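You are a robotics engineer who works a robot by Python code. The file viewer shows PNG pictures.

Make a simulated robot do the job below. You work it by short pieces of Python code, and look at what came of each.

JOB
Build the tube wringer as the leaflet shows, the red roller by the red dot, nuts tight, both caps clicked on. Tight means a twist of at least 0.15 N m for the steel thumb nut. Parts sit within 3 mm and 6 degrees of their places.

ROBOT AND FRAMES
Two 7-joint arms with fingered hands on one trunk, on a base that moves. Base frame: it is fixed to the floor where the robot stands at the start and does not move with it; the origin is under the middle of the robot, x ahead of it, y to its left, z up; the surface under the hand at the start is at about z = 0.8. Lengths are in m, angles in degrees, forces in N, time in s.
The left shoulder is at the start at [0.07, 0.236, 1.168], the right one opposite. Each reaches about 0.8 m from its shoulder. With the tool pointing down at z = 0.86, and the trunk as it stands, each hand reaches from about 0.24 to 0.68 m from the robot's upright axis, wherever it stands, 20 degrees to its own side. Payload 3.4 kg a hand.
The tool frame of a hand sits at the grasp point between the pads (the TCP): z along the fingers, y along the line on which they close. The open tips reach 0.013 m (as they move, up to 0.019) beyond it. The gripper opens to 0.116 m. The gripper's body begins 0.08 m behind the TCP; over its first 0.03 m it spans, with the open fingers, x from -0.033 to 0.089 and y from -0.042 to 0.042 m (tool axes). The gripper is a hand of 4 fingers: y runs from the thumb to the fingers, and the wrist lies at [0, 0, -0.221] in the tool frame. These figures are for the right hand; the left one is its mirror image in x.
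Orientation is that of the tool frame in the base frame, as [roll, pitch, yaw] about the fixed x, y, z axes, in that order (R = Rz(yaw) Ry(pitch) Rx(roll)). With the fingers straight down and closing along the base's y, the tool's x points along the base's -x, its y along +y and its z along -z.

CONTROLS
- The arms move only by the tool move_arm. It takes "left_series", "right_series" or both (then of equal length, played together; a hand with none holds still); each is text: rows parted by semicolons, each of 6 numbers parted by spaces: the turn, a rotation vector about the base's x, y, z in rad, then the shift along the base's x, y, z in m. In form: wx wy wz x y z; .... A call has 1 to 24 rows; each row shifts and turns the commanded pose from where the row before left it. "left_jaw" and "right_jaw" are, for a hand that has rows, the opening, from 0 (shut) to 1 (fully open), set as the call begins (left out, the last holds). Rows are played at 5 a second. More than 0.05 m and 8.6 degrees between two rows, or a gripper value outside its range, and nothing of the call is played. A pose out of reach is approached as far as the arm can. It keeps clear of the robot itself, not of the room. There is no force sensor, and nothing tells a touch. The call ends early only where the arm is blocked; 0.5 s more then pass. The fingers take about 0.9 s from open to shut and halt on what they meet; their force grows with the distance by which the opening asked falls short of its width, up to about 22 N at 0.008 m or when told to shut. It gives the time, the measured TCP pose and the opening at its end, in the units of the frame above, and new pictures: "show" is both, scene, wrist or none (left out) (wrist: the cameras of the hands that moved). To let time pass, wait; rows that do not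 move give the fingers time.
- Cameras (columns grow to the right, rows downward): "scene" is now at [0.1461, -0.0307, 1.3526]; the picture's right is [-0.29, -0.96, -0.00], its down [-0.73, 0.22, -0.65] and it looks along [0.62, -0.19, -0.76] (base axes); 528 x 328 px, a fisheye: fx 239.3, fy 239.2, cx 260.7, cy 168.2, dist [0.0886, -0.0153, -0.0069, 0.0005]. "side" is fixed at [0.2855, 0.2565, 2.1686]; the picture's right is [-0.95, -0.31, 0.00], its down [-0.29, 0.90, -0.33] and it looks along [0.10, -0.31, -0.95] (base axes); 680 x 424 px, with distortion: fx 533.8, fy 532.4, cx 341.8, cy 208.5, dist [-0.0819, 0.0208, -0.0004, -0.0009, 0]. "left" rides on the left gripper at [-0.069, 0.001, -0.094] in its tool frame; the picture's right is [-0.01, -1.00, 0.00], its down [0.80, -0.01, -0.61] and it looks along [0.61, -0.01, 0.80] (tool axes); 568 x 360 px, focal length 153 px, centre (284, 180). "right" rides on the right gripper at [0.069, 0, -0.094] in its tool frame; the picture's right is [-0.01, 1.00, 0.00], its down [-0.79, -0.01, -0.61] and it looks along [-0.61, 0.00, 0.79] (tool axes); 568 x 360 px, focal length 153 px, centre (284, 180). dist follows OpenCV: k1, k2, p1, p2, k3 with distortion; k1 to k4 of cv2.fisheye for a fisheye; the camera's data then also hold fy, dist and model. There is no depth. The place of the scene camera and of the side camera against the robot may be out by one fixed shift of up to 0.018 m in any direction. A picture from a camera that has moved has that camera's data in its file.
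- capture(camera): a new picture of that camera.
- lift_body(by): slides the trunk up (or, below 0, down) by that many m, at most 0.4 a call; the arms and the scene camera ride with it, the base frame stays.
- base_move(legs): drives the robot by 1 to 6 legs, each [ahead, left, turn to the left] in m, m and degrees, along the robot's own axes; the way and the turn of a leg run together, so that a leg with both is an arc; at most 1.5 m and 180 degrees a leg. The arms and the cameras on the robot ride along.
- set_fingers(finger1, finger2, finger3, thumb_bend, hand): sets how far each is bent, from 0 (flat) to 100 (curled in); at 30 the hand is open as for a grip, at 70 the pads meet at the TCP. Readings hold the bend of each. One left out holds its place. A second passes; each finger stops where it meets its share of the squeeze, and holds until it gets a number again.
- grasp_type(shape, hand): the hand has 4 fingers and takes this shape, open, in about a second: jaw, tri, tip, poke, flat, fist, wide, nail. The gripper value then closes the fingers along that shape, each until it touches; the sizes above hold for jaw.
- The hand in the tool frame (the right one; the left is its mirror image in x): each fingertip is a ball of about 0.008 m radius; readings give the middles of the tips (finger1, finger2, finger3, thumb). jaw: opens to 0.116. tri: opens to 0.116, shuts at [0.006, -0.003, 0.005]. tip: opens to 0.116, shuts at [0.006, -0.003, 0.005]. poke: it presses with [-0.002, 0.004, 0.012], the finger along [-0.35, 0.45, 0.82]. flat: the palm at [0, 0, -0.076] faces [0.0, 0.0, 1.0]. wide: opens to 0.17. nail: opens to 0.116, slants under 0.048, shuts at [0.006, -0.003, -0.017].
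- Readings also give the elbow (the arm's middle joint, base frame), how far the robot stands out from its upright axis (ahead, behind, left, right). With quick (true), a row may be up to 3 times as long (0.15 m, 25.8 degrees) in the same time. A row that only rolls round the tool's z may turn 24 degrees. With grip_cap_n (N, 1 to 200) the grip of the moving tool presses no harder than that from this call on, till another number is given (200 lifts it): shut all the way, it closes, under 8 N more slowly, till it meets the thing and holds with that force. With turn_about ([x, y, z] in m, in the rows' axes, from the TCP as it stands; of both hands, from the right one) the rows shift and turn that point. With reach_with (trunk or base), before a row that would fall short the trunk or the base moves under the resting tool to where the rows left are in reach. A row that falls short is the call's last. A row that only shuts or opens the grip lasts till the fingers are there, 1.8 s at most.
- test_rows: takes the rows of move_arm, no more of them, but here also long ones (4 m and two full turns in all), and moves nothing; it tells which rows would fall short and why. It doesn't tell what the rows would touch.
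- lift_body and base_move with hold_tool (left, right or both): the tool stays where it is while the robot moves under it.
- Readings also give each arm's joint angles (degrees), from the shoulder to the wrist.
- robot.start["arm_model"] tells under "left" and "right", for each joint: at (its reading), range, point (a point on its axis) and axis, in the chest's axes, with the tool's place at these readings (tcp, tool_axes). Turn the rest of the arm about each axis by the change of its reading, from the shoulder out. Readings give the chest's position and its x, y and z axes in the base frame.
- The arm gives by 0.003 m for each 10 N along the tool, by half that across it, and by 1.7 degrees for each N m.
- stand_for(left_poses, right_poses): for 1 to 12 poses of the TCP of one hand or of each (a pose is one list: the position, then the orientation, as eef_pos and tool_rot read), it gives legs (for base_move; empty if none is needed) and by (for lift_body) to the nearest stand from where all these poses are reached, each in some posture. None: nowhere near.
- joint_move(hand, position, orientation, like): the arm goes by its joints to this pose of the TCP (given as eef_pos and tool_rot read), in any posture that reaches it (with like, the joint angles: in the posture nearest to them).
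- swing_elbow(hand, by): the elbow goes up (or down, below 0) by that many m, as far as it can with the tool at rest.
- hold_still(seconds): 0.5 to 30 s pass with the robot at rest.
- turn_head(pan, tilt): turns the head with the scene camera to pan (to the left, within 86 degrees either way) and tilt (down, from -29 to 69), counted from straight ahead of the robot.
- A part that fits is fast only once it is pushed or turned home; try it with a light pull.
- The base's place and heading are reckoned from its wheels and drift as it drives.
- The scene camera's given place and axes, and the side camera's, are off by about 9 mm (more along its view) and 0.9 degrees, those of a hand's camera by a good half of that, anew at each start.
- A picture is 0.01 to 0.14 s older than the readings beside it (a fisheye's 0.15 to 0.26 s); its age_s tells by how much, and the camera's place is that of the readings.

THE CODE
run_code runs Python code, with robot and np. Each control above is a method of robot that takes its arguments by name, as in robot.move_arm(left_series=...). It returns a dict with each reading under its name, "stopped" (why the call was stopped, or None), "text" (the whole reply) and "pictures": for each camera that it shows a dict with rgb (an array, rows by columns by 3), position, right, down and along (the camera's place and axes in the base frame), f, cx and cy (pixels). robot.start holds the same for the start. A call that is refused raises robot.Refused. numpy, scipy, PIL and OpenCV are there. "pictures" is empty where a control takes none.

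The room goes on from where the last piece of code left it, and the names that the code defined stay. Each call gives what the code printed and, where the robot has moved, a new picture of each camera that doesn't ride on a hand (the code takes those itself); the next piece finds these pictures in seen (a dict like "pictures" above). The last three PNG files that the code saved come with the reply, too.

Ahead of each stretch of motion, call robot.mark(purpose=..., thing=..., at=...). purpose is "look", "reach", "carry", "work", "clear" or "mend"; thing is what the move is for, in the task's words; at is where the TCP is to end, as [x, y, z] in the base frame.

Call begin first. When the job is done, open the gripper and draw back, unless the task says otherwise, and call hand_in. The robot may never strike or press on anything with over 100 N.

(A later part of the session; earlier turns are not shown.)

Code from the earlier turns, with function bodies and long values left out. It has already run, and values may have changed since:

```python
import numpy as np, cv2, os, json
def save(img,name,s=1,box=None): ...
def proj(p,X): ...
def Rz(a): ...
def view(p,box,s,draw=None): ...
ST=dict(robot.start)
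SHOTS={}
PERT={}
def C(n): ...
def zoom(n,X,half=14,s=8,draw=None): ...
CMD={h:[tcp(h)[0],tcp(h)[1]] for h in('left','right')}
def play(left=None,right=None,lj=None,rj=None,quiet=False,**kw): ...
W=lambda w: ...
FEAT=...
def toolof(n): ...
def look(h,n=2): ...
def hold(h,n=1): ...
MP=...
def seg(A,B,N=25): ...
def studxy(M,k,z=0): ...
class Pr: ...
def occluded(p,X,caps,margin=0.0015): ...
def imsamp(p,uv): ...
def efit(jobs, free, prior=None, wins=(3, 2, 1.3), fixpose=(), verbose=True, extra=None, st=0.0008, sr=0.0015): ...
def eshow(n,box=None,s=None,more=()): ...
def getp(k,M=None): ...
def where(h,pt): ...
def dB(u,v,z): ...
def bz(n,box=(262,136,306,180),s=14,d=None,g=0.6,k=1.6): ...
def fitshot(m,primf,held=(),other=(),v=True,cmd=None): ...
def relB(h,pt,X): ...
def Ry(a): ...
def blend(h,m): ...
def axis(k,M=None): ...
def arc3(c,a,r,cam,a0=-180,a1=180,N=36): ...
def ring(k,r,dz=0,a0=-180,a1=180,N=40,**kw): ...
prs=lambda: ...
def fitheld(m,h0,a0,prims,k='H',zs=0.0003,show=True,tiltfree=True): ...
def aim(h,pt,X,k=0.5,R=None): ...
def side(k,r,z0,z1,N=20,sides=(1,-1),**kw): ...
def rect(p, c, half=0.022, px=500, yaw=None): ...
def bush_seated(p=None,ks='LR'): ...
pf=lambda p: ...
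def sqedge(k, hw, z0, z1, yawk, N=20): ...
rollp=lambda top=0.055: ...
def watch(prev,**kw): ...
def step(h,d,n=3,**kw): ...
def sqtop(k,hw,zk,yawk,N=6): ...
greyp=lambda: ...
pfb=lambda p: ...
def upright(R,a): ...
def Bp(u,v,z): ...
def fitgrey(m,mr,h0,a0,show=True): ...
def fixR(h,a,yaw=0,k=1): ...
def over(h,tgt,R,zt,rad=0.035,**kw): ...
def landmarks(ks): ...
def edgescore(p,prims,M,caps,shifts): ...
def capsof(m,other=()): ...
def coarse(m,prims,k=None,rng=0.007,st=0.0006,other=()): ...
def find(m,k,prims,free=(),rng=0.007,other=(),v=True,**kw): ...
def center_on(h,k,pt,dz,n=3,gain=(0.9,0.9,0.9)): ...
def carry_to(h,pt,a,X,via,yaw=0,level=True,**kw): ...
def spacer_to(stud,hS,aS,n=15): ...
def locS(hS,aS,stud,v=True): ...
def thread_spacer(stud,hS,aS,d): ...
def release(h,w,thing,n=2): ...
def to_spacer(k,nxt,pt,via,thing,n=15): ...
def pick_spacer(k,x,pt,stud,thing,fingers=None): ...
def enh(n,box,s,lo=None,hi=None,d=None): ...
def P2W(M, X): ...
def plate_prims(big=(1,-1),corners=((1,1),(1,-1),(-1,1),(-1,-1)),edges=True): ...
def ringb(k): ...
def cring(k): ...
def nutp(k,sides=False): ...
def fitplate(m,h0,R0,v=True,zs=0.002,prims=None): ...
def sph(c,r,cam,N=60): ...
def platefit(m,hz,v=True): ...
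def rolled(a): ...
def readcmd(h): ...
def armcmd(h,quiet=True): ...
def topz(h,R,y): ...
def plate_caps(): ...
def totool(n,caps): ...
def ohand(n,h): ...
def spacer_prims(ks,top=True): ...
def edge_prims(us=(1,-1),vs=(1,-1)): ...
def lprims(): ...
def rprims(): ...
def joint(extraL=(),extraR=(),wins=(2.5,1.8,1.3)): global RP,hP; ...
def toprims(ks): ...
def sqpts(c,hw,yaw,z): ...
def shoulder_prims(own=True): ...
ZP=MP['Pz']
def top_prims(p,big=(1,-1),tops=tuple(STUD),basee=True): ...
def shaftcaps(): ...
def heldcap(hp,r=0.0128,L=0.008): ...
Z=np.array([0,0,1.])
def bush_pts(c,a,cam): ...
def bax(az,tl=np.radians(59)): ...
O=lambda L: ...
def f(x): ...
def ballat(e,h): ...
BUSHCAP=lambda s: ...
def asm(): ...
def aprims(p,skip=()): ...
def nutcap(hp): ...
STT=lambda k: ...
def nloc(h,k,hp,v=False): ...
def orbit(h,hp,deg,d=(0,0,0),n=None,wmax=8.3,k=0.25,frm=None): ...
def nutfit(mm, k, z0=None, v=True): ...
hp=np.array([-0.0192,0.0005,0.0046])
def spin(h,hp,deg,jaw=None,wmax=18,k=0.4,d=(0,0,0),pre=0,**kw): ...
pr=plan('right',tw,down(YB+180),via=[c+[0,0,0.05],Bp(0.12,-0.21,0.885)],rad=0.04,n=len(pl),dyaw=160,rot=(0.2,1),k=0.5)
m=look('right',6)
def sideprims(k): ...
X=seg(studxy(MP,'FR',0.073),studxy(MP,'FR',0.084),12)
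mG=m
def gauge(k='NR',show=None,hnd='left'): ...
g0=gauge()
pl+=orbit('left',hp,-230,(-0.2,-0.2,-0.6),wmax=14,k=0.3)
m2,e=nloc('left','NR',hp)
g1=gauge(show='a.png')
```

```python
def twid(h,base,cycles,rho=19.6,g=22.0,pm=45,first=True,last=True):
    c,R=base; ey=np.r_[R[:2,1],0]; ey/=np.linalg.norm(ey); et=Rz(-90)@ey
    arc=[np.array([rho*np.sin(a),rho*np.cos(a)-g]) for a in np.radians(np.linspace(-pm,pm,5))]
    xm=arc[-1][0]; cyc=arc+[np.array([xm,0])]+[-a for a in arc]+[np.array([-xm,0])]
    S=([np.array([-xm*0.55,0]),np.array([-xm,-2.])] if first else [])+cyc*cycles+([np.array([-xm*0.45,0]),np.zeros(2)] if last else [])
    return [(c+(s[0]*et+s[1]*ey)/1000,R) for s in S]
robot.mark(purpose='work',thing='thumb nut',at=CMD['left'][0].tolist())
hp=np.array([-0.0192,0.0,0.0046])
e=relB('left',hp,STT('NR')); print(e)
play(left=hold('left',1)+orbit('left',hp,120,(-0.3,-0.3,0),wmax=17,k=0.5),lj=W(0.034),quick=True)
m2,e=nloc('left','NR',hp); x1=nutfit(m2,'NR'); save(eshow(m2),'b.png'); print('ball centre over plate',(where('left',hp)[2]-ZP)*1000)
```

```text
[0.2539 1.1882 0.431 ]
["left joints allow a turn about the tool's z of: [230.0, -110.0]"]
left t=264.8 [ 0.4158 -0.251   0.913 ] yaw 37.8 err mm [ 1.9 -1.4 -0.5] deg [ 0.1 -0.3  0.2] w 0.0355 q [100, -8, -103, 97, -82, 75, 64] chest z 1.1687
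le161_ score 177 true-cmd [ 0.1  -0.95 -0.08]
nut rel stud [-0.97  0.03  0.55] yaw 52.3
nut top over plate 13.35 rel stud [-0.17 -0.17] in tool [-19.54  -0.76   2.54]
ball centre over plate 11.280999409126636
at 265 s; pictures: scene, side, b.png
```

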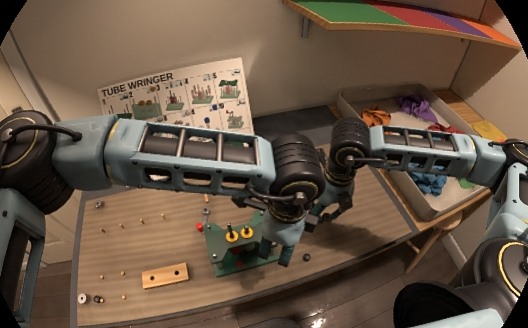

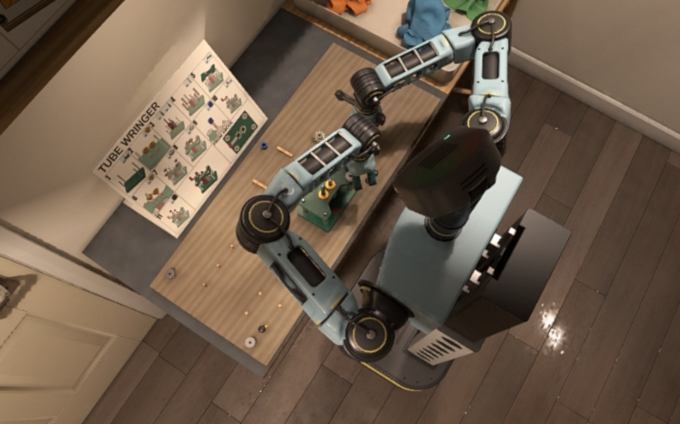

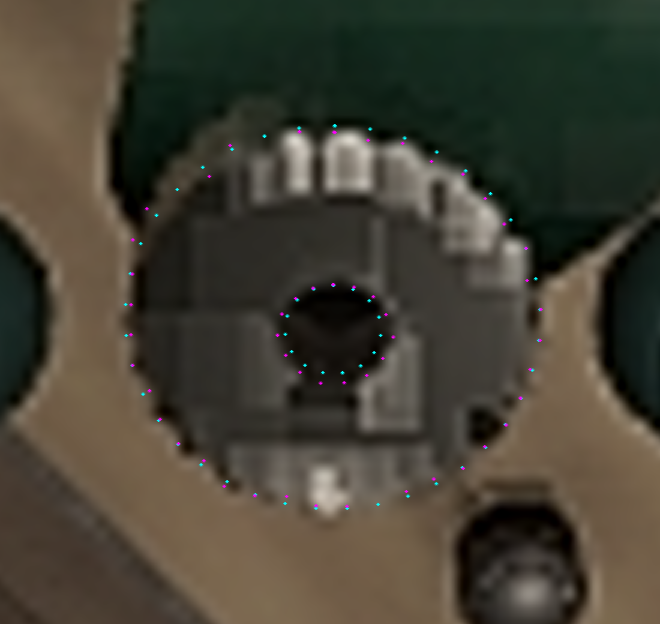

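```python
g0=gauge()
base=(CMD['left'][0]+dB(0.5,0,0),CMD['left'][1])
rows=twid('left',base,2); print(len(rows))
play(left=rows,lj=W(0.028)); print(ST['left_fingertips'])
m2,e=nloc('left','NR',hp); x1=nutfit(m2,'NR'); save(eshow(m2),'a.png')
g1=gauge()
save(np.vstack([view(C(g),(50,235,140,290),10) for g in(g0,g1)]),'b.png')
```

```text
gauge top 17.69 10
28
["left joints allow a turn about the tool's z of: [230.0, -110.0]"]
["left joints allow a turn about the tool's z of: [230.0, -110.0]"]
left t=271.2 [ 0.4129 -0.2513  0.9127] yaw 37.6 err mm [-1.5 -1.5 -0.8] deg [ 0.  -0.4  0. ] w 0.0287 q [100, -8, -103, 97, -82, 75, 64] chest z 1.1687
[[-0.019, 0.0234, 0.0035], [0.0188, 0.0219, 0.0052], [0.0189, -0.0216, 0.0039], [-0.0195, -0.0224, 0.0039]]
le163_ score 173 true-cmd [-1.9  -1.6   0.46]
nut rel stud [-2.2  -1.15  1.05] yaw 52.1
nut top over plate 13.91 rel stud [-0.07 -0.28] in tool [-21.21  -1.15   2.48]
gauge top 19.31 5
at 271 s; pictures: scene, side, a.png, b.png
```

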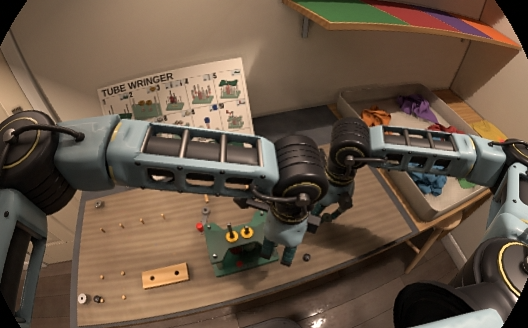

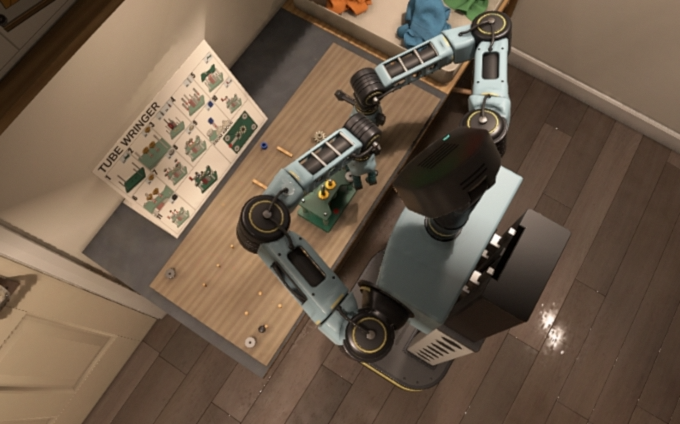

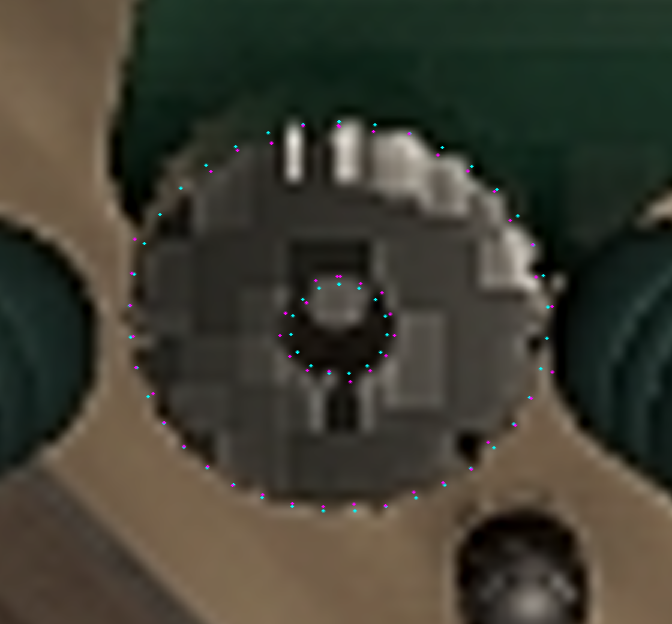

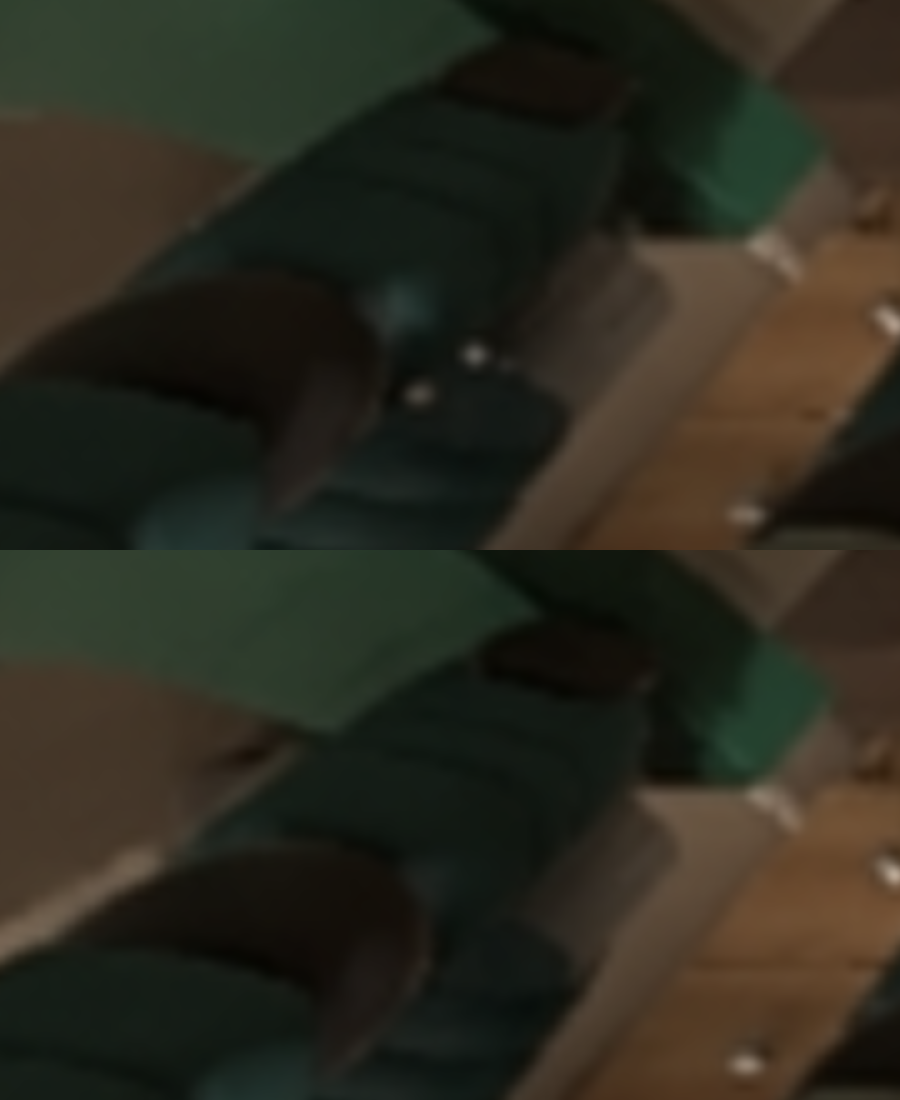

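```python
ims=[]
for n in['le155_','le156_','le159_','le161_','le163_']:
    x_=nutfit(n,'NR',v=False); p=C(n); uv=proj(p,getp('H'))[0]
    d=[(arc3(getp('H'),Z,0.0033,p['position']),(0,255,255))]
    q=dict(p); x0,y0=int(uv[0])-9,int(uv[1])-9; Yg=p['rgb'][y0:y0+18,x0:x0+18].astype(float).mean(2); lo,hi=np.percentile(Yg,[1,70])
    q['rgb']=np.clip((p['rgb']-lo)/(hi-lo)*170,0,255).astype(np.uint8)
    ims.append(view(q,(x0,y0,x0+18,y0+18),22,[(arc3(getp('H'),Z,0.0033,p['position'],N=24),(0,255,255)),(arc3(STT('NR')+(getp('H')-STT('NR'))*[1,1,0],Z,0.0021,p['position'],N=24),(255,0,255))])); print(n,round((MP['Hz']-ZP)*1000,2))
save(np.vstack([np.hstack(ims[:3]),np.hstack(ims[3:]+[ims[0]*0])]),'a.png')
save(np.vstack([bz(g,(95,240,140,280),18,k=2.2,g=0.6) for g in(g0,g1)]),'b.png')
```

```text
le155_ 14.78
le156_ 14.9
le159_ 14.72
le161_ 13.35
le163_ 13.91
at 271 s; pictures: a.png, b.png
```

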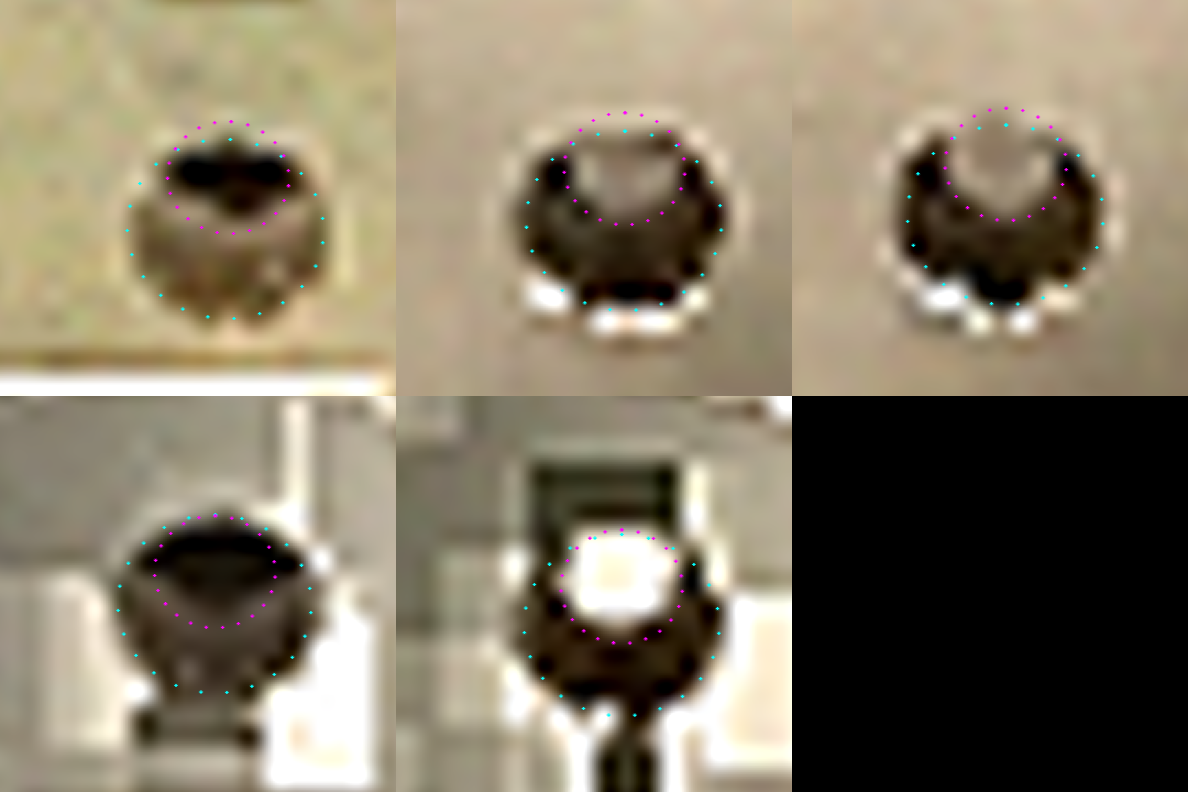

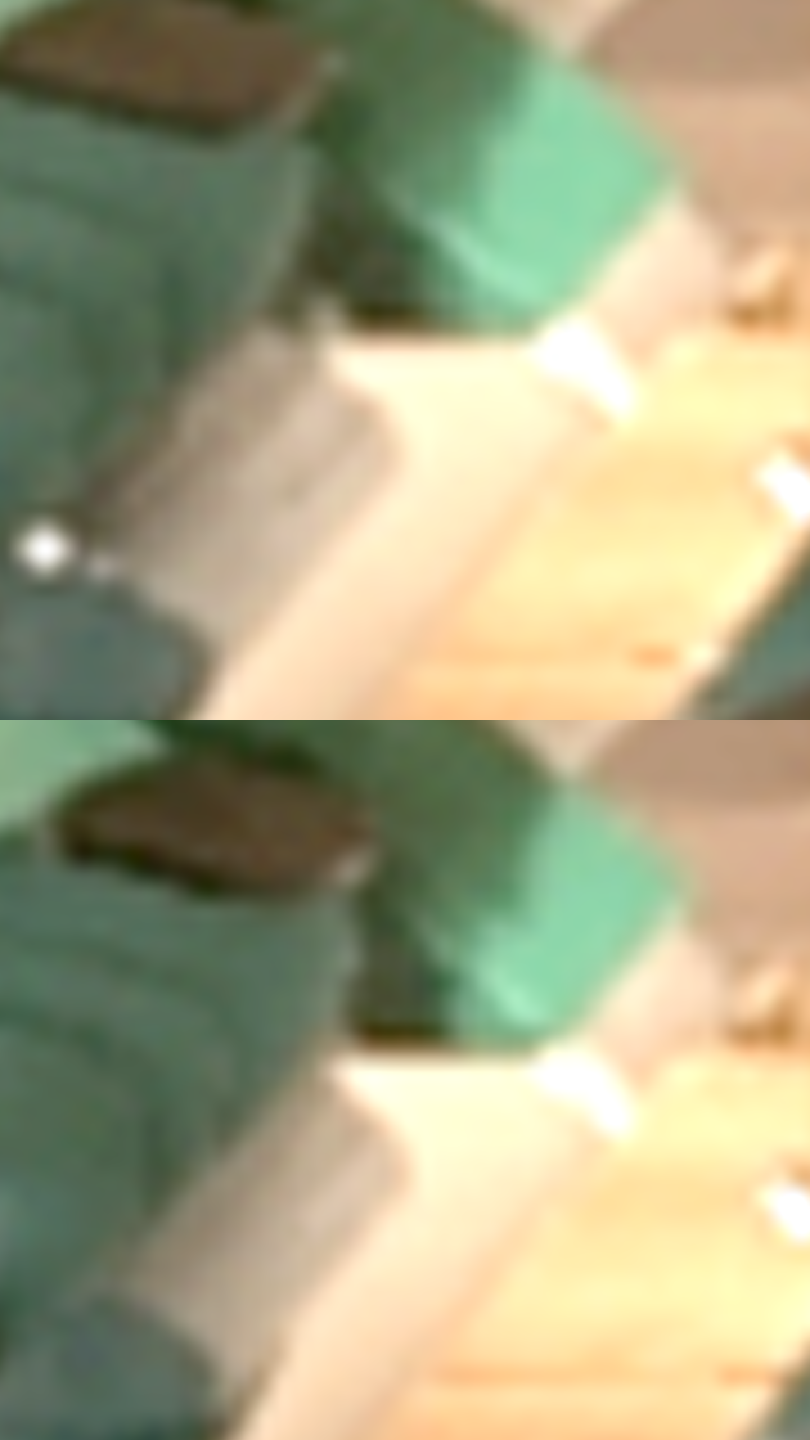

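```python
def shift(a,b,box):
    x0,y0,x1,y1=box; A=FEAT['Y'](SHOTS[a]['rgb'].astype(np.float32)).astype(np.float32); B=FEAT['Y'](SHOTS[b]['rgb'].astype(np.float32)).astype(np.float32)
    Mw=np.array([[1,0,x0],[0,1,y0]],np.float32)
    try: cc,Mw=cv2.findTransformECC(np.ascontiguousarray(A[y0:y1,x0:x1]),B,Mw,cv2.MOTION_TRANSLATION,(3,100,1e-5),None,1)
    except Exception as ex: return None
    return (Mw[:,2]-[x0,y0]).round(2),round(cc,3)
rs=[n for n in SHOTS if n.startswith('ri') and n[2:5].isdigit() and int(n[2:5])>=157]; print(rs)
for n in rs[1:]:
    print(n,'gearA',shift(rs[0],n,(158,2,218,42)),'gearB',shift(rs[0],n,(415,2,492,66)),'basecorner',shift(rs[0],n,(118,112,165,150)),'platecorner',shift(rs[0],n,(4,166,50,190)),'matedge',shift(rs[0],n,(430,190,480,225)))
```

```text
['ri157_', 'ri158_', 'ri160_', 'ri162_', 'ri164_']
ri158_ gearA (array([-0., -0.]), 1.0) gearB (array([0., 0.]), 1.0) basecorner (array([0.01, 0.  ]), 1.0) platecorner (array([-0.  ,  0.01]), 1.0) matedge (array([0., 0.]), 1.0)
ri160_ gearA (array([0.51, 0.64]), 0.99) gearB (array([ 0.37, -0.  ]), 0.997) basecorner (array([0.75, 0.53]), 0.986) platecorner (array([1.39, 0.49]), 0.99) matedge (array([ 0.49, -0.26]), 0.996)
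ri162_ gearA (array([0.73, 0.13]), 0.99) gearB (array([ 0.58, -0.46]), 0.994) basecorner (array([0.77, 0.01]), 0.986) platecorner (array([ 1.39, -0.15]), 0.98) matedge (array([ 0.51, -0.45]), 0.995)
ri164_ gearA (array([1.22, 0.21]), 0.984) gearB (array([ 0.81, -0.39]), 0.995) basecorner (array([ 1.22, -0.03]), 0.988) platecorner (array([ 2.12, -0.21]), 0.977) matedge (array([ 0.62, -0.53]), 0.995)
at 271 s; pictures: none, as the robot has not moved
```

```python
g0=g1
rows=twid('left',base,1,rho=18.3)
play(left=rows[:5]); print(ST['left_fingertips'])
m2,e=nloc('left','NR',hp); x1=nutfit(m2,'NR'); a_=bz(m2,(250,122,316,176),14,k=1,g=0.7); gm=look('right',4)
play(left=rows[5:]); print(ST['left_fingertips'])
m2,e=nloc('left','NR',hp); x1=nutfit(m2,'NR'); save(np.vstack([a_,bz(m2,(250,122,316,176),14,k=1,g=0.7)]),'a.png')
g1=look('right',6); PERT[g1]=PERT[g0].copy(); PERT[gm]=PERT[g0].copy()
for n in(gm,g1): print(n,'gearA',shift(rs[0],n,(158,2,218,42)),'basecorner',shift(rs[0],n,(118,112,165,150)),'platecorner',shift(rs[0],n,(4,166,50,190)))
save(np.hstack([bz(g,(105,240,140,280),12,k=2.0,g=0.6) for g in(g0,gm,g1)]),'b.png')
```

```text
["left joints allow a turn about the tool's z of: [230.0, -110.0]"]
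left t=272.8 [ 0.4166 -0.255   0.9131] yaw 37.7 err mm [-0.1 -2.3 -0.4] deg [ 0.2 -0.3  0.1] w 0.0288 q [100, -9, -103, 96, -82, 75, 64] chest z 1.1687
[[-0.0196, 0.0224, 0.0039], [0.0188, 0.0219, 0.0052], [0.0189, -0.0216, 0.0039], [-0.0195, -0.0224, 0.0039]]
le165_ score 175 true-cmd [-0.78 -1.58  0.59]
nut rel stud [ 1.8  -3.13  1.2 ] yaw 52.1
nut top over plate 13.77 rel stud [-0.25 -0.05] in tool [-20.37   3.5    2.75]
["left joints allow a turn about the tool's z of: [230.0, -110.0]"]
left t=275.5 [ 0.4143 -0.2503  0.9124] yaw 37.6 err mm [-0.1 -0.5 -1.1] deg [ 0.  -0.2  0. ] w 0.0281 q [100, -8, -103, 97, -82, 75, 64] chest z 1.1687
[[-0.0197, 0.0216, 0.0043], [0.0188, 0.0219, 0.0052], [0.0189, -0.0216, 0.0039], [-0.0188, -0.0218, 0.0049]]
le167_ score 161 true-cmd [-1.23 -0.54  0.59]
nut rel stud [-1.79  0.03  1.17] yaw 52.0
nut top over plate 13.43 rel stud [-0.26 -0.23] in tool [-19.95  -1.38   3.07]
ri166_ gearA (array([ 0.44, -0.24]), 0.993) basecorner (array([ 0.6 , -0.23]), 0.99) platecorner (array([ 1.04, -0.5 ]), 0.98)
ri168_ gearA (array([0.88, 0.13]), 0.99) basecorner (array([ 0.93, -0.05]), 0.997) platecorner (array([ 1.59, -0.19]), 0.981)
at 276 s; pictures: scene, side, a.png, b.png
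```

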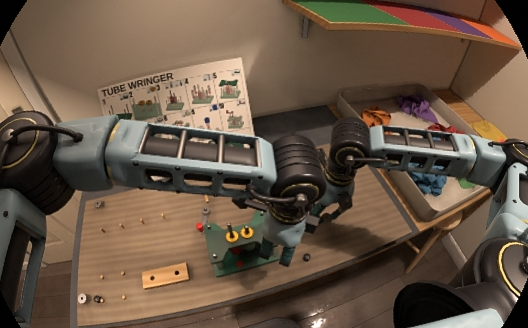

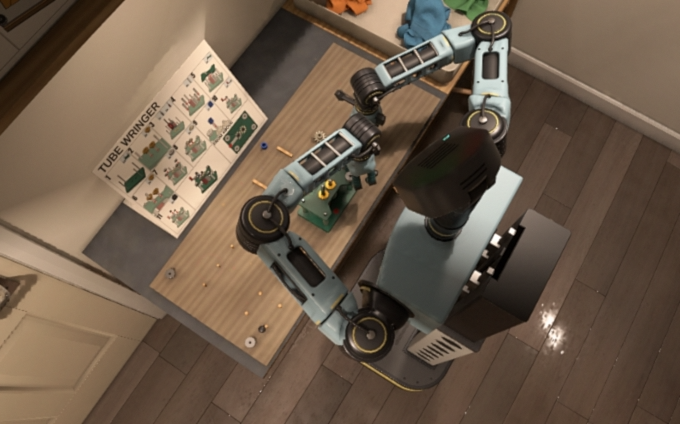

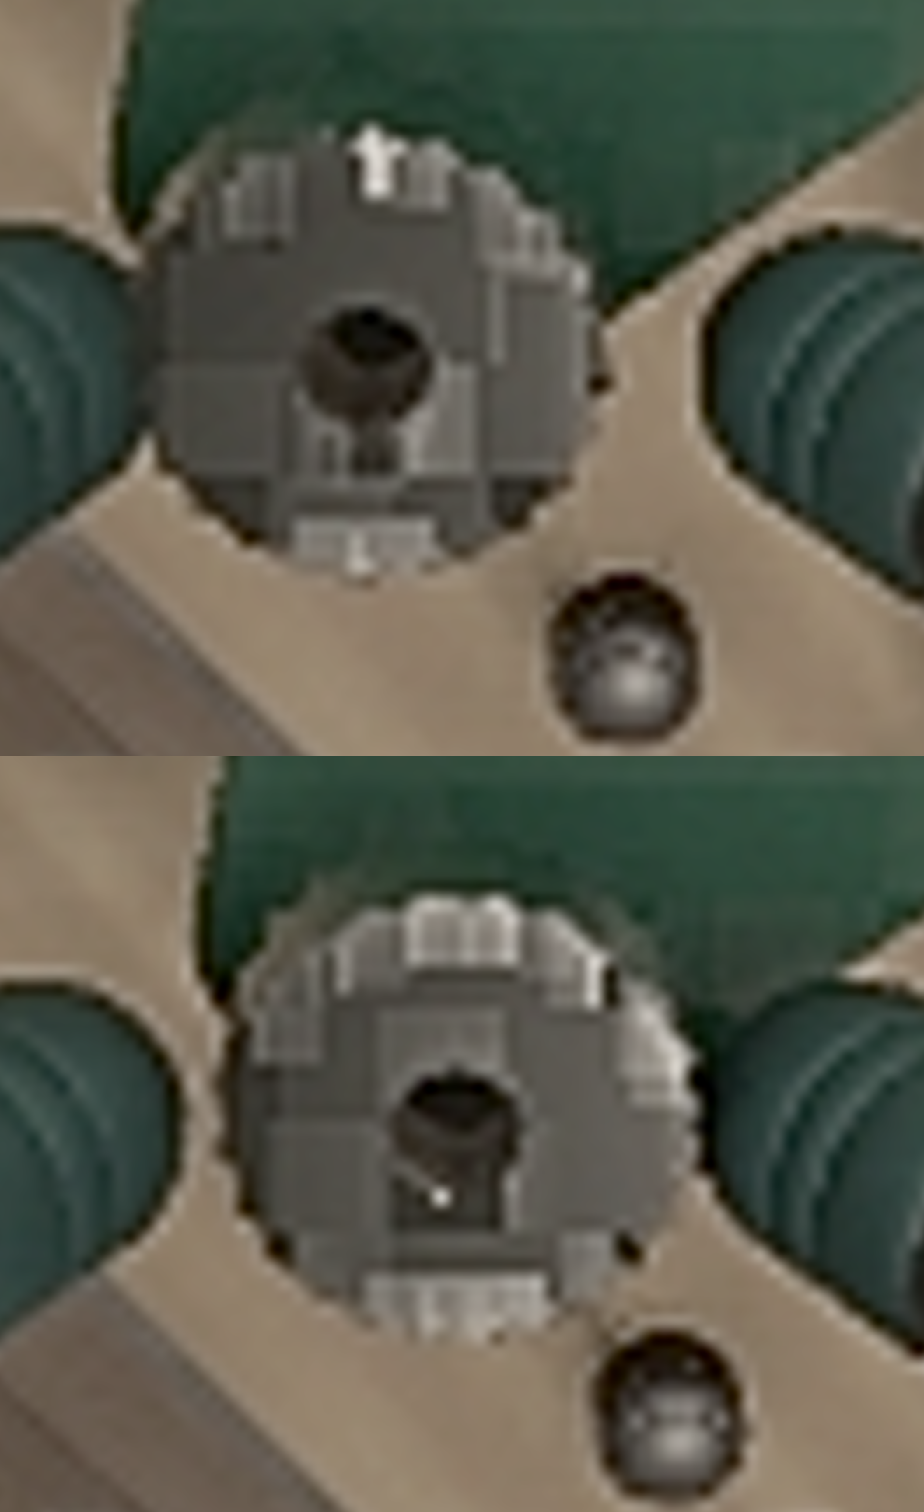

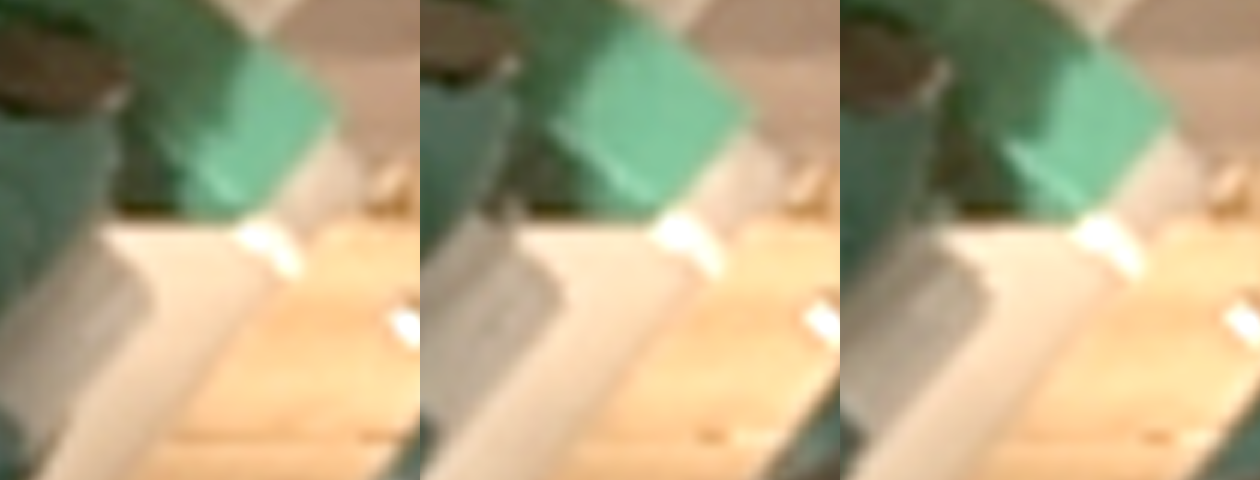

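```python
g0=g1
ey=base[1][:,1]; base=(base[0]-ey*0.0009+dB(0.4,0.4,0),base[1])
rows=twid('left',base,2,rho=17.6)
rows=rows[:1]+rows[2:-2]+rows[-1:]
play(left=rows); print(ST['left_fingertips'])
m2,e=nloc('left','NR',hp); x1=nutfit(m2,'NR'); save(bz(m2,(250,122,316,176),14,k=1,g=0.7),'a.png')
g1=look('right',6); PERT[g1]=PERT[g0].copy()
for n in(g1,): print(n,'gearA',shift(rs[0],n,(158,2,218,42)),'basecorner',shift(rs[0],n,(118,112,165,150)),'platecorner',shift(rs[0],n,(4,166,50,190)))
save(np.hstack([bz(g,(105,240,140,280),16,k=2.0,g=0.6) for g in(g0,g1)]),'b.png')
```

```text
["left joints allow a turn about the tool's z of: [230.0, -110.0]"]
["left joints allow a turn about the tool's z of: [230.0, -110.0]"]
left t=281.9 [ 0.4147 -0.2531  0.9145] yaw 37.6 err mm [-0.8 -2.9  1. ] deg [ 0.  -0.2  0. ] w 0.0266 q [100, -8, -102, 96, -82, 76, 64] chest z 1.1687
[[-0.0191, 0.0215, 0.0043], [0.0188, 0.0219, 0.0052], [0.0189, -0.0216, 0.0039], [-0.0189, -0.0227, 0.005]]
le169_ score 184 true-cmd [-0.4  -1.1   1.72]
nut rel stud [ 0.24 -0.45  2.31] yaw 52.1
nut top over plate 13.49 rel stud [-0.11 -0.12] in tool [-19.25   0.48   4.14]
ri170_ gearA (array([1.04, 0.12]), 0.987) basecorner (array([1.13, 0.12]), 0.991) platecorner (array([ 1.83, -0.25]), 0.977)
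at 282 s; pictures: scene, side, a.png, b.png
```

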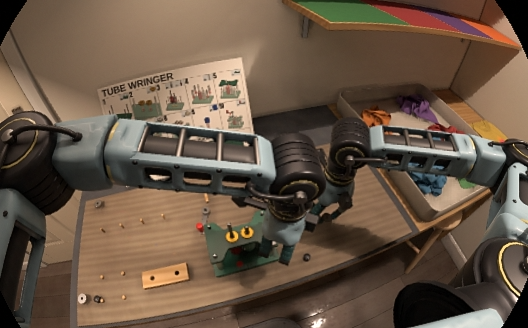

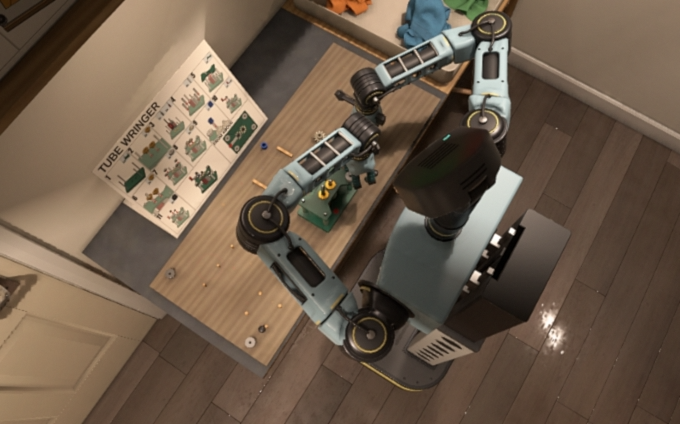

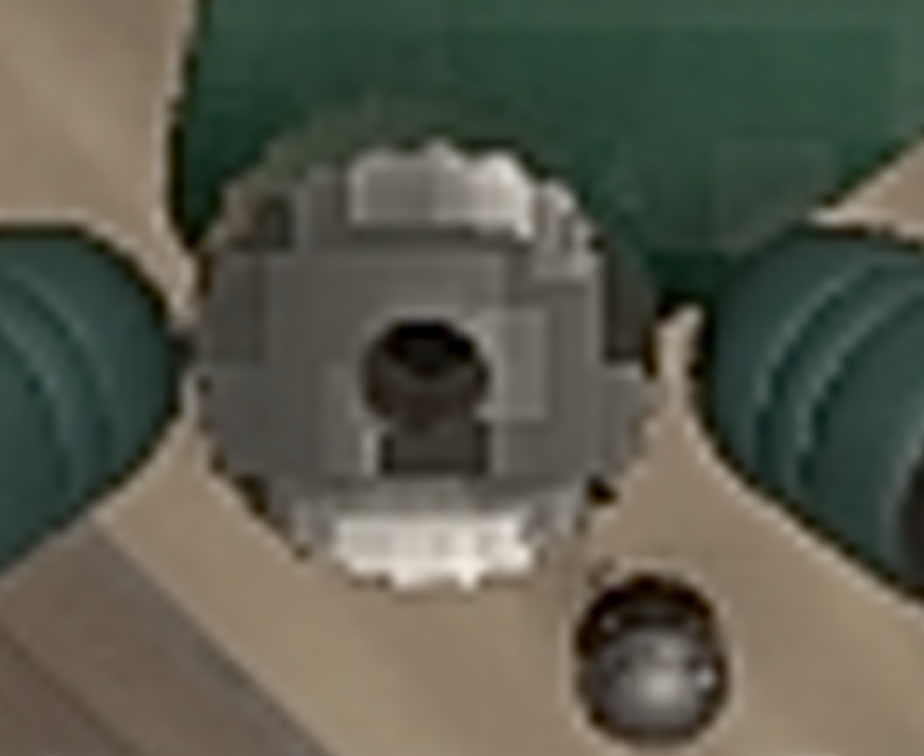

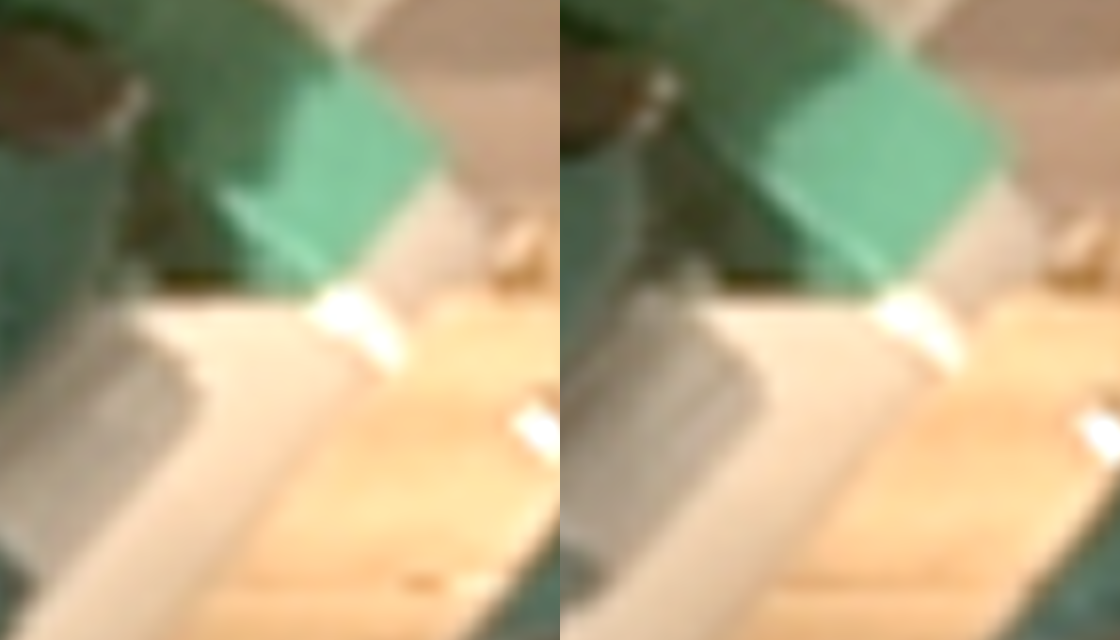

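```python
def rimprof(n,c,R0=0.0128,N=360):
    p=C(n); a=np.linspace(0,2*np.pi,N,endpoint=False); rr=np.linspace(-0.0016,0.0016,33)
    X=c+np.stack([np.outer(np.cos(a),R0+rr),np.outer(np.sin(a),R0+rr),np.zeros((N,33))],-1)
    uv=proj(p,X.reshape(-1,3)).reshape(N,33,2); v=imsamp(p,uv); ok=~occluded(p,X[:,16],capsof(n,()),0.001)
    return a,v,ok
def knurl(n,c,Ks=range(16,41),a_lim=110):
    a,v,ok=rimprof(n,c); cam=C(n)['position']; az=np.arctan2(*(c-cam)[1::-1]); rel=(a-az+np.pi)%(2*np.pi)-np.pi
    ok=ok&(np.abs(rel)<np.radians(a_lim))
    inn=v[:,:5].mean(1); out=v[:,-5:].mean(1); from scipy.ndimage import gaussian_filter1d as gf
    inn=gf(inn,6,axis=0,mode='wrap'); out=gf(out,6,axis=0,mode='wrap'); dv=inn-out; w=(dv**2).sum(1)
    f=(((v[:,8:25]-out[:,None])*dv[:,None]).sum(2)/(w[:,None]+30)).mean(1); f=f-gf(f,8,mode='wrap'); w=np.minimum(np.sqrt(w)/40,1)*ok
    return np.array([(f*w*np.exp(-1j*K*a)).sum()/w.sum() for K in Ks])
NN=['le150_','le152_','le153_','le154_','le155_','le156_','le159_','le161_','le163_','le165_','le167_','le169_']; Kz={}
for n in NN:
    MP['Hz']=ZP+(0.017 if n=='le150_' else 0.0145); nutfit(n,'NR',v=False); Kz[n]=knurl(n,getp('H'))
A=np.mean([np.abs(v) for v in Kz.values()],0); print(dict(zip(range(16,41),(A*1000).round(0))))
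K=16+A.argmax()
for n in NN: z=Kz[n][K-16]; print(n,'amp %.0f'%(abs(z)*1000),'phase deg %.1f of %.1f'%((-np.degrees(np.angle(z))/K)%(360/K),360/K))
```

```text
{16: np.float64(25.0), 17: np.float64(27.0), 18: np.float64(27.0), 19: np.float64(23.0), 20: np.float64(30.0), 21: np.float64(29.0), 22: np.float64(23.0), 23: np.float64(43.0), 24: np.float64(60.0), 25: np.float64(54.0), 26: np.float64(38.0), 27: np.float64(25.0), 28: np.float64(20.0), 29: np.float64(19.0), 30: np.float64(17.0), 31: np.float64(16.0), 32: np.float64(18.0), 33: np.float64(15.0), 34: np.float64(11.0), 35: np.float64(14.0), 36: np.float64(14.0), 37: np.float64(14.0), 38: np.float64(10.0), 39: np.float64(11.0), 40: np.float64(12.0)}
le150_ amp 93 phase deg 8.0 of 15.0
le152_ amp 33 phase deg 8.5 of 15.0
le153_ amp 43 phase deg 10.5 of 15.0
le154_ amp 62 phase deg 4.8 of 15.0
le155_ amp 52 phase deg 5.1 of 15.0
le156_ amp 53 phase deg 7.6 of 15.0
le159_ amp 50 phase deg 3.9 of 15.0
le161_ amp 45 phase deg 3.6 of 15.0
le163_ amp 64 phase deg 4.9 of 15.0
le165_ amp 60 phase deg 4.1 of 15.0
le167_ amp 100 phase deg 13.3 of 15.0
le169_ amp 58 phase deg 3.0 of 15.0
at 282 s; pictures: none, as the robot has not moved
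```

```python
def ph(n): z=knurl(n,getp('H'),[24])[0]; return round((-np.degrees(np.angle(z))/24)%15,1),round(abs(z)*1000)
robot.mark(purpose='work',thing='thumb nut',at=CMD['left'][0].tolist())
pl=hold('left',1)+orbit('left',hp,-120,(-0.2,0,-0.8),wmax=14,k=0.3)
play(left=pl,lj=W(0.016),quick=True); print(ST['left_fingertips'])
m2,e=nloc('left','NR',hp); x1=nutfit(m2,'NR'); print(ph(m2))
MP['nt']=0.0153; g1=gauge(show='a.png')
```

```text
["left joints allow a turn about the tool's z of: [110.0, -230.0]"]
left t=285.1 [ 0.4279 -0.2193  0.9121] yaw -82.4 err mm [-0.   0.1 -0.6] deg [0.1 0.3 0. ] w 0.0195 q [96, 0, -100, 103, -86, 78, -56] chest z 1.1707
[[-0.0185, 0.0182, 0.0038], [0.019, 0.0071, 0.0002], [0.0191, -0.0066, 0.0], [-0.0188, -0.0168, 0.0043]]
le171_ score 163 true-cmd [-0.19 -0.4   1.04]
nut rel stud [0.05 0.24 0.78] yaw -68.0
nut top over plate 13.68 rel stud [-0.07  0.34] in tool [-19.07  -0.08   2.42]
(np.float64(9.1), 46)
gauge top 15.12 19
at 285 s; pictures: scene, side, a.png
```

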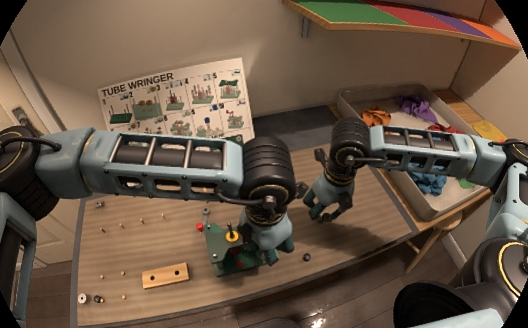

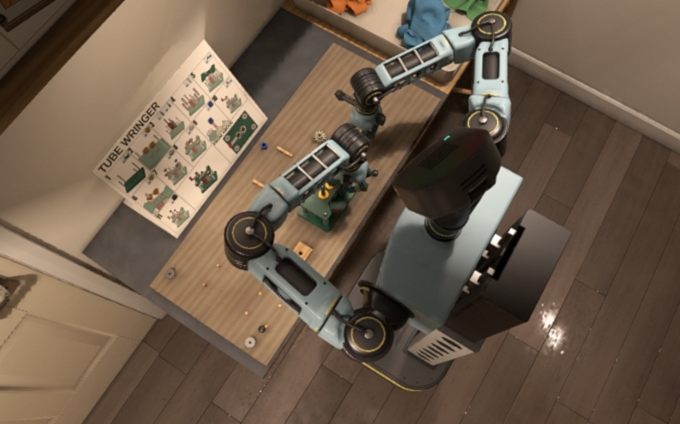

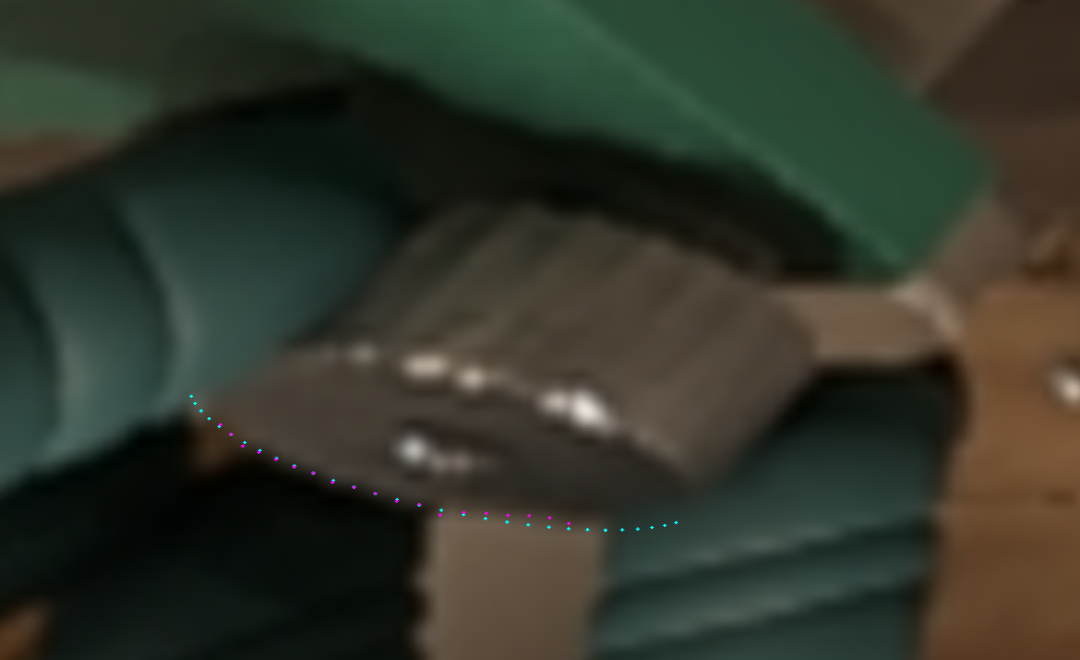

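```python
from PIL import Image
ims=[robot.capture(camera=c)['pictures'][c]['rgb'] for c in ('scene','side','left','right')]
Image.fromarray(ims[0]).resize((1056,656),Image.LANCZOS).save('a.png')
Image.fromarray(ims[1]).resize((1360,848),Image.LANCZOS).save('b.png')
Image.fromarray(np.vstack([ims[2],ims[3]])).resize((1136,1440),Image.LANCZOS).save('c.png')
print({k:ST[k] for k in ST if k not in ('arm_model',)})
```

```text
{'stopped': None, 'text': 'time: 0.0\nleft_eef_pos: [0.4691, -0.069, 1.1445]\nleft_tool_rot: [179.9, 0.0, 180.0]\nleft_gripper_width: 0.1159\nleft_shape: jaw\nleft_bend: [30.0, 30.0, 30.0, 30.0]\nleft_fingertips: [[-0.0185, 0.0657, 0.0045], [0.0191, 0.0659, 0.0051], [0.0194, -0.0669, 0.0055], [-0.0193, -0.0665, 0.0052]]\nleft_joint angles: [111.1, -5.3, -80.8, 55.9, -76.0, 107.2, -24.9]\nleft_elbow: [0.3201, 0.1817, 1.2685]\nright_eef_pos: [0.347, -0.3995, 1.1067]\nright_tool_rot: [-180.0, -0.1, -180.0]\nright_gripper_width: 0.1157\nright_shape: jaw\nright_bend: [30.0, 30.0, 30.0, 30.0]\nright_fingertips: [[0.019, 0.0659, 0.0049], [-0.019, 0.0656, 0.0055], [-0.019, -0.0665, 0.0049], [0.0193, -0.0662, 0.0049]]\nright_joint angles: [22.4, 111.2, -3.2, 115.8, -63.2, 98.9, 113.1]\nright_elbow: [0.0563, -0.4915, 1.2673]\ntrunk travel left (down, up): [-0.675, 0.265]\nrobot x, y, heading: [0.0003, -0.0015, 0.1]\nstands out: [0.565, 0.263, 0.291, 0.566]\nchest position: [0.0025, -0.0027, 1.1681]\nchest axes: [[1.0, 0.0, -0.0023], [0.0, 1.0, 0.0018], [0.0023, -0.0018, 1.0]]\nhead pan, tilt: [-16.9, 49.6]', 'time': 285.1, 'left_eef_pos': [0.4279, -0.2193, 0.9121], 'left_tool_rot': [-179.7, -0.1, 97.6], 'left_gripper_width': 0.0195, 'left_shape': 'jaw', 'left_bend': [63.0, 71.0, 72.0, 63.0], 'left_fingertips': [[-0.0185, 0.0182, 0.0038], [0.019, 0.0071, 0.0002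], [0.0191, -0.0066, 0.0], [-0.0188, -0.0168, 0.0043]], 'left_joint angles': [96.3, -0.5, -100.4, 103.3, -86.2, 78.3, -55.8], 'left_elbow': [0.5361, 0.0613, 1.1946], 'right_eef_pos': [0.4382, -0.3941, 0.8669], 'right_tool_rot': [179.8, 0.1, -14.7], 'right_gripper_width': 0.0192, 'right_shape': 'jaw', 'right_bend': [64.0, 64.0, 63.0, 63.0], 'right_fingertips': [[0.0192, 0.0171, 0.0042], [-0.0192, 0.0171, 0.0053], [-0.019, -0.0179, 0.0044], [0.019, -0.0171, 0.0051]], 'right_joint angles': [74.2, 74.1, -89.8, 129.9, -103.2, 81.5, -32.2], 'right_elbow': [0.1972, -0.575, 1.1406], 'trunk travel left (down, up)': [-0.675, 0.265], 'robot x, y, heading': [0.1527, -0.0573, -13.8], 'stands out': [0.454, 0.263, 0.29, 0.556], 'chest position': [0.1545, -0.0583, 1.1707], 'chest axes': [[0.9713, -0.238, -0.0019], [0.238, 0.9713, 0.0012], [0.0016, -0.0016, 1.0]], 'head pan, tilt': [-16.9, 49.6], 'pictures': {'scene': {'position': array([ 0.1461, -0.0307,  1.3526]), 'right': array([-0.2904, -0.9569, -0.0011]), 'down': array([-0.7305,  0.2224, -0.6457]), 'along': array([ 0.6181, -0.1867, -0.7636]), 'f': 239.3, 'cx': 260.7, 'cy': 168.2, 'fy': 239.2, 'dist': array([ 0.0886, -0.0153, -0.0069,  0.0005]), 'model': 'fisheye', 'age_s': 0.222, 'rgb': array([[[1, 1, 0],
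        [1, 1, 0],
        [1, 1, 1],
        ...,
        [0, 1, 1],
        [0, 1, 1],
        [1, 0, 1]],

       [[0, 0, 0],
        [0, 0, 0],
        [0, 0, 0],
        ...,
        [0, 1, 1],
        [0, 0, 1],
        [0, 0, 0]],

       [[0, 0, 0],
        [0, 0, 1],
        [1, 0, 0],
        ...,
        [0, 0, 0],
        [0, 0, 0],
        [0, 0, 0]],

       ...,

       [[0, 0, 0],
        [0, 0, 0],
        [0, 0, 0],
        ...,
        [0, 1, 0],
        [1, 2, 1],
        [0, 1, 0]],

       [[0, 1, 0],
        [0, 0, 0],
        [1, 1, 1],
        ...,
        [1, 1, 1],
        [0, 0, 0],
        [0, 1, 0]],

       [[0, 1, 0],
        [1, 1, 1],
        [0, 0, 0],
        ...,
        [1, 0, 2],
        [0, 1, 0],
        [0, 1, 0]]], shape=(328, 528, 3), dtype=uint8)}, 'right': {'position': array([ 0.2774, -0.3996,  1.1992]), 'right': array([0.009 , 1.    , 0.0009]), 'down': array([ 0.7963, -0.0078,  0.6048]), 'along': array([ 0.6048, -0.0047, -0.7963]), 'f': 152.8, 'cx': 284.0, 'cy': 180.0, 'age_s': 0.021, 'rgb': array([[[ 76,  61,  47],
        [ 89,  75,  61],
        [ 93,  79,  66],
        ...,
        [ 89,  67,  53],
        [ 89,  68,  53],
        [ 88,  67,  52]],

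       [[ 59,  42,  27],
        [ 64,  48,  33],
        [ 66,  50,  35],
        ...,
        [ 87,  66,  52],
        [ 88,  67,  52],
        [ 89,  68,  53]],

       [[ 55,  37,  19],
        [ 55,  38,  19],
        [ 54,  37,  19],
        ...,
        [ 89,  68,  53],
        [ 89,  68,  53],
        [ 89,  69,  52]],

       ...,

       [[ 83,  65,  51],
        [ 82,  64,  49],
        [ 82,  64,  49],
        ...,
        [218, 187, 149],
        [221, 192, 153],
        [221, 193, 153]],

       [[ 84,  65,  51],
        [ 83,  65,  49],
        [ 83,  64,  49],
        ...,
        [214, 184, 146],
        [220, 190, 150],
        [221, 193, 152]],

       [[ 85,  66,  51],
        [ 83,  65,  49],
        [ 85,  65,  50],
        ...,
        [213, 182, 143],
        [215, 184, 145],
        [221, 191, 152]]], shape=(360, 568, 3), dtype=uint8)}, 'left': {'position': array([ 0.5398, -0.0688,  1.2372]), 'right': array([ 0.0099, -1.    , -0.0007]), 'down': array([-0.7942, -0.0084,  0.6076]), 'along': array([-0.6076, -0.0055, -0.7943]), 'f': 152.8, 'cx': 284.0, 'cy': 180.0, 'age_s': 0.041, 'rgb': array([[[ 56,  42,  31],
        [ 55,  41,  31],
        [ 56,  42,  32],
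        ...,
        [133, 110,  85],
        [134, 111,  85],
        [136, 112,  85]],

       [[ 56,  43,  32],
        [ 57,  44,  33],
        [ 57,  44,  34],
        ...,
        [133, 110,  85],
        [133, 109,  85],
        [135, 111,  86]],

       [[ 51,  39,  28],
        [ 55,  42,  32],
        [ 57,  43,  33],
        ...,
        [131, 108,  83],
        [133, 110,  85],
        [134, 110,  86]],

       ...,

       [[ 26,  19,  13],
        [ 26,  20,  13],
        [ 24,  19,  12],
        ...,
        [ 27,  23,  18],
        [ 28,  23,  20],
        [ 28,  23,  20]],

       [[ 26,  19,  13],
        [ 24,  19,  12],
        [ 26,  21,  14],
        ...,
        [ 26,  22,  17],
        [ 28,  24,  19],
        [ 29,  24,  19]],

       [[ 24,  18,  13],
        [ 24,  18,  12],
        [ 25,  21,  14],
        ...,
        [ 32,  29,  24],
        [ 25,  22,  15],
        [ 33,  30,  23]]], shape=(360, 568, 3), dtype=uint8)}, 'side': {'position': array([0.2855, 0.2565, 2.1686]), 'right': array([-0.9506, -0.3104,  0.    ]), 'down': array([-0.2935,  0.8988, -0.3255]), 'along': array([ 0.101 , -0.3094, -0.9455]), 'f': 533.8, 'cx': 341.8, 'cy': 208.5, 'fy': 532.4, 'dist': array([-0.0819,  0.0208, -0.0004, -0.0009,  0.    ]), 'model': 'radial', 'age_s': 0.026, 'rgb': array([[[ 43,  26,   7],
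        [ 51,  32,  10],
        [ 58,  35,  12],
        ...,
        [142, 119,  99],
        [143, 120, 100],
        [141, 119, 100]],

       [[ 42,  26,  11],
        [ 47,  29,  10],
        [ 55,  34,  12],
        ...,
        [143, 119,  99],
        [144, 120, 100],
        [142, 119,  99]],

       [[ 47,  34,  22],
        [ 41,  25,  10],
        [ 51,  32,  13],
        ...,
        [143, 119,  98],
        [142, 118,  97],
        [142, 119,  99]],

       ...,

       [[151, 123,  93],
        [152, 125,  95],
        [150, 123,  93],
        ...,
        [ 72,  54,  40],
        [ 70,  53,  40],
        [ 71,  54,  40]],

       [[148, 121,  91],
        [149, 122,  92],
        [147, 120,  90],
        ...,
        [ 70,  53,  39],
        [ 70,  53,  40],
        [ 69,  52,  38]],

       [[148, 121,  92],
        [147, 120,  90],
        [145, 119,  89],
        ...,
        [ 71,  53,  40],
        [ 69,  53,  39],
        [ 68,  52,  39]]], shape=(424, 680, 3), dtype=uint8)}}, "left joints allow a turn about the tool's z of": [110.0, -230.0], "right joints allow a turn about the tool's z of": [200.0, -140.0], 'right hand out of reach, approached as far as the arm can': 'row 3 (row 3: joint 4 at its end (1 is at the shoulder); short by 0.006 m and 0.0 degrees)'}
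at 285 s; pictures: a.png, b.png, c.png
```

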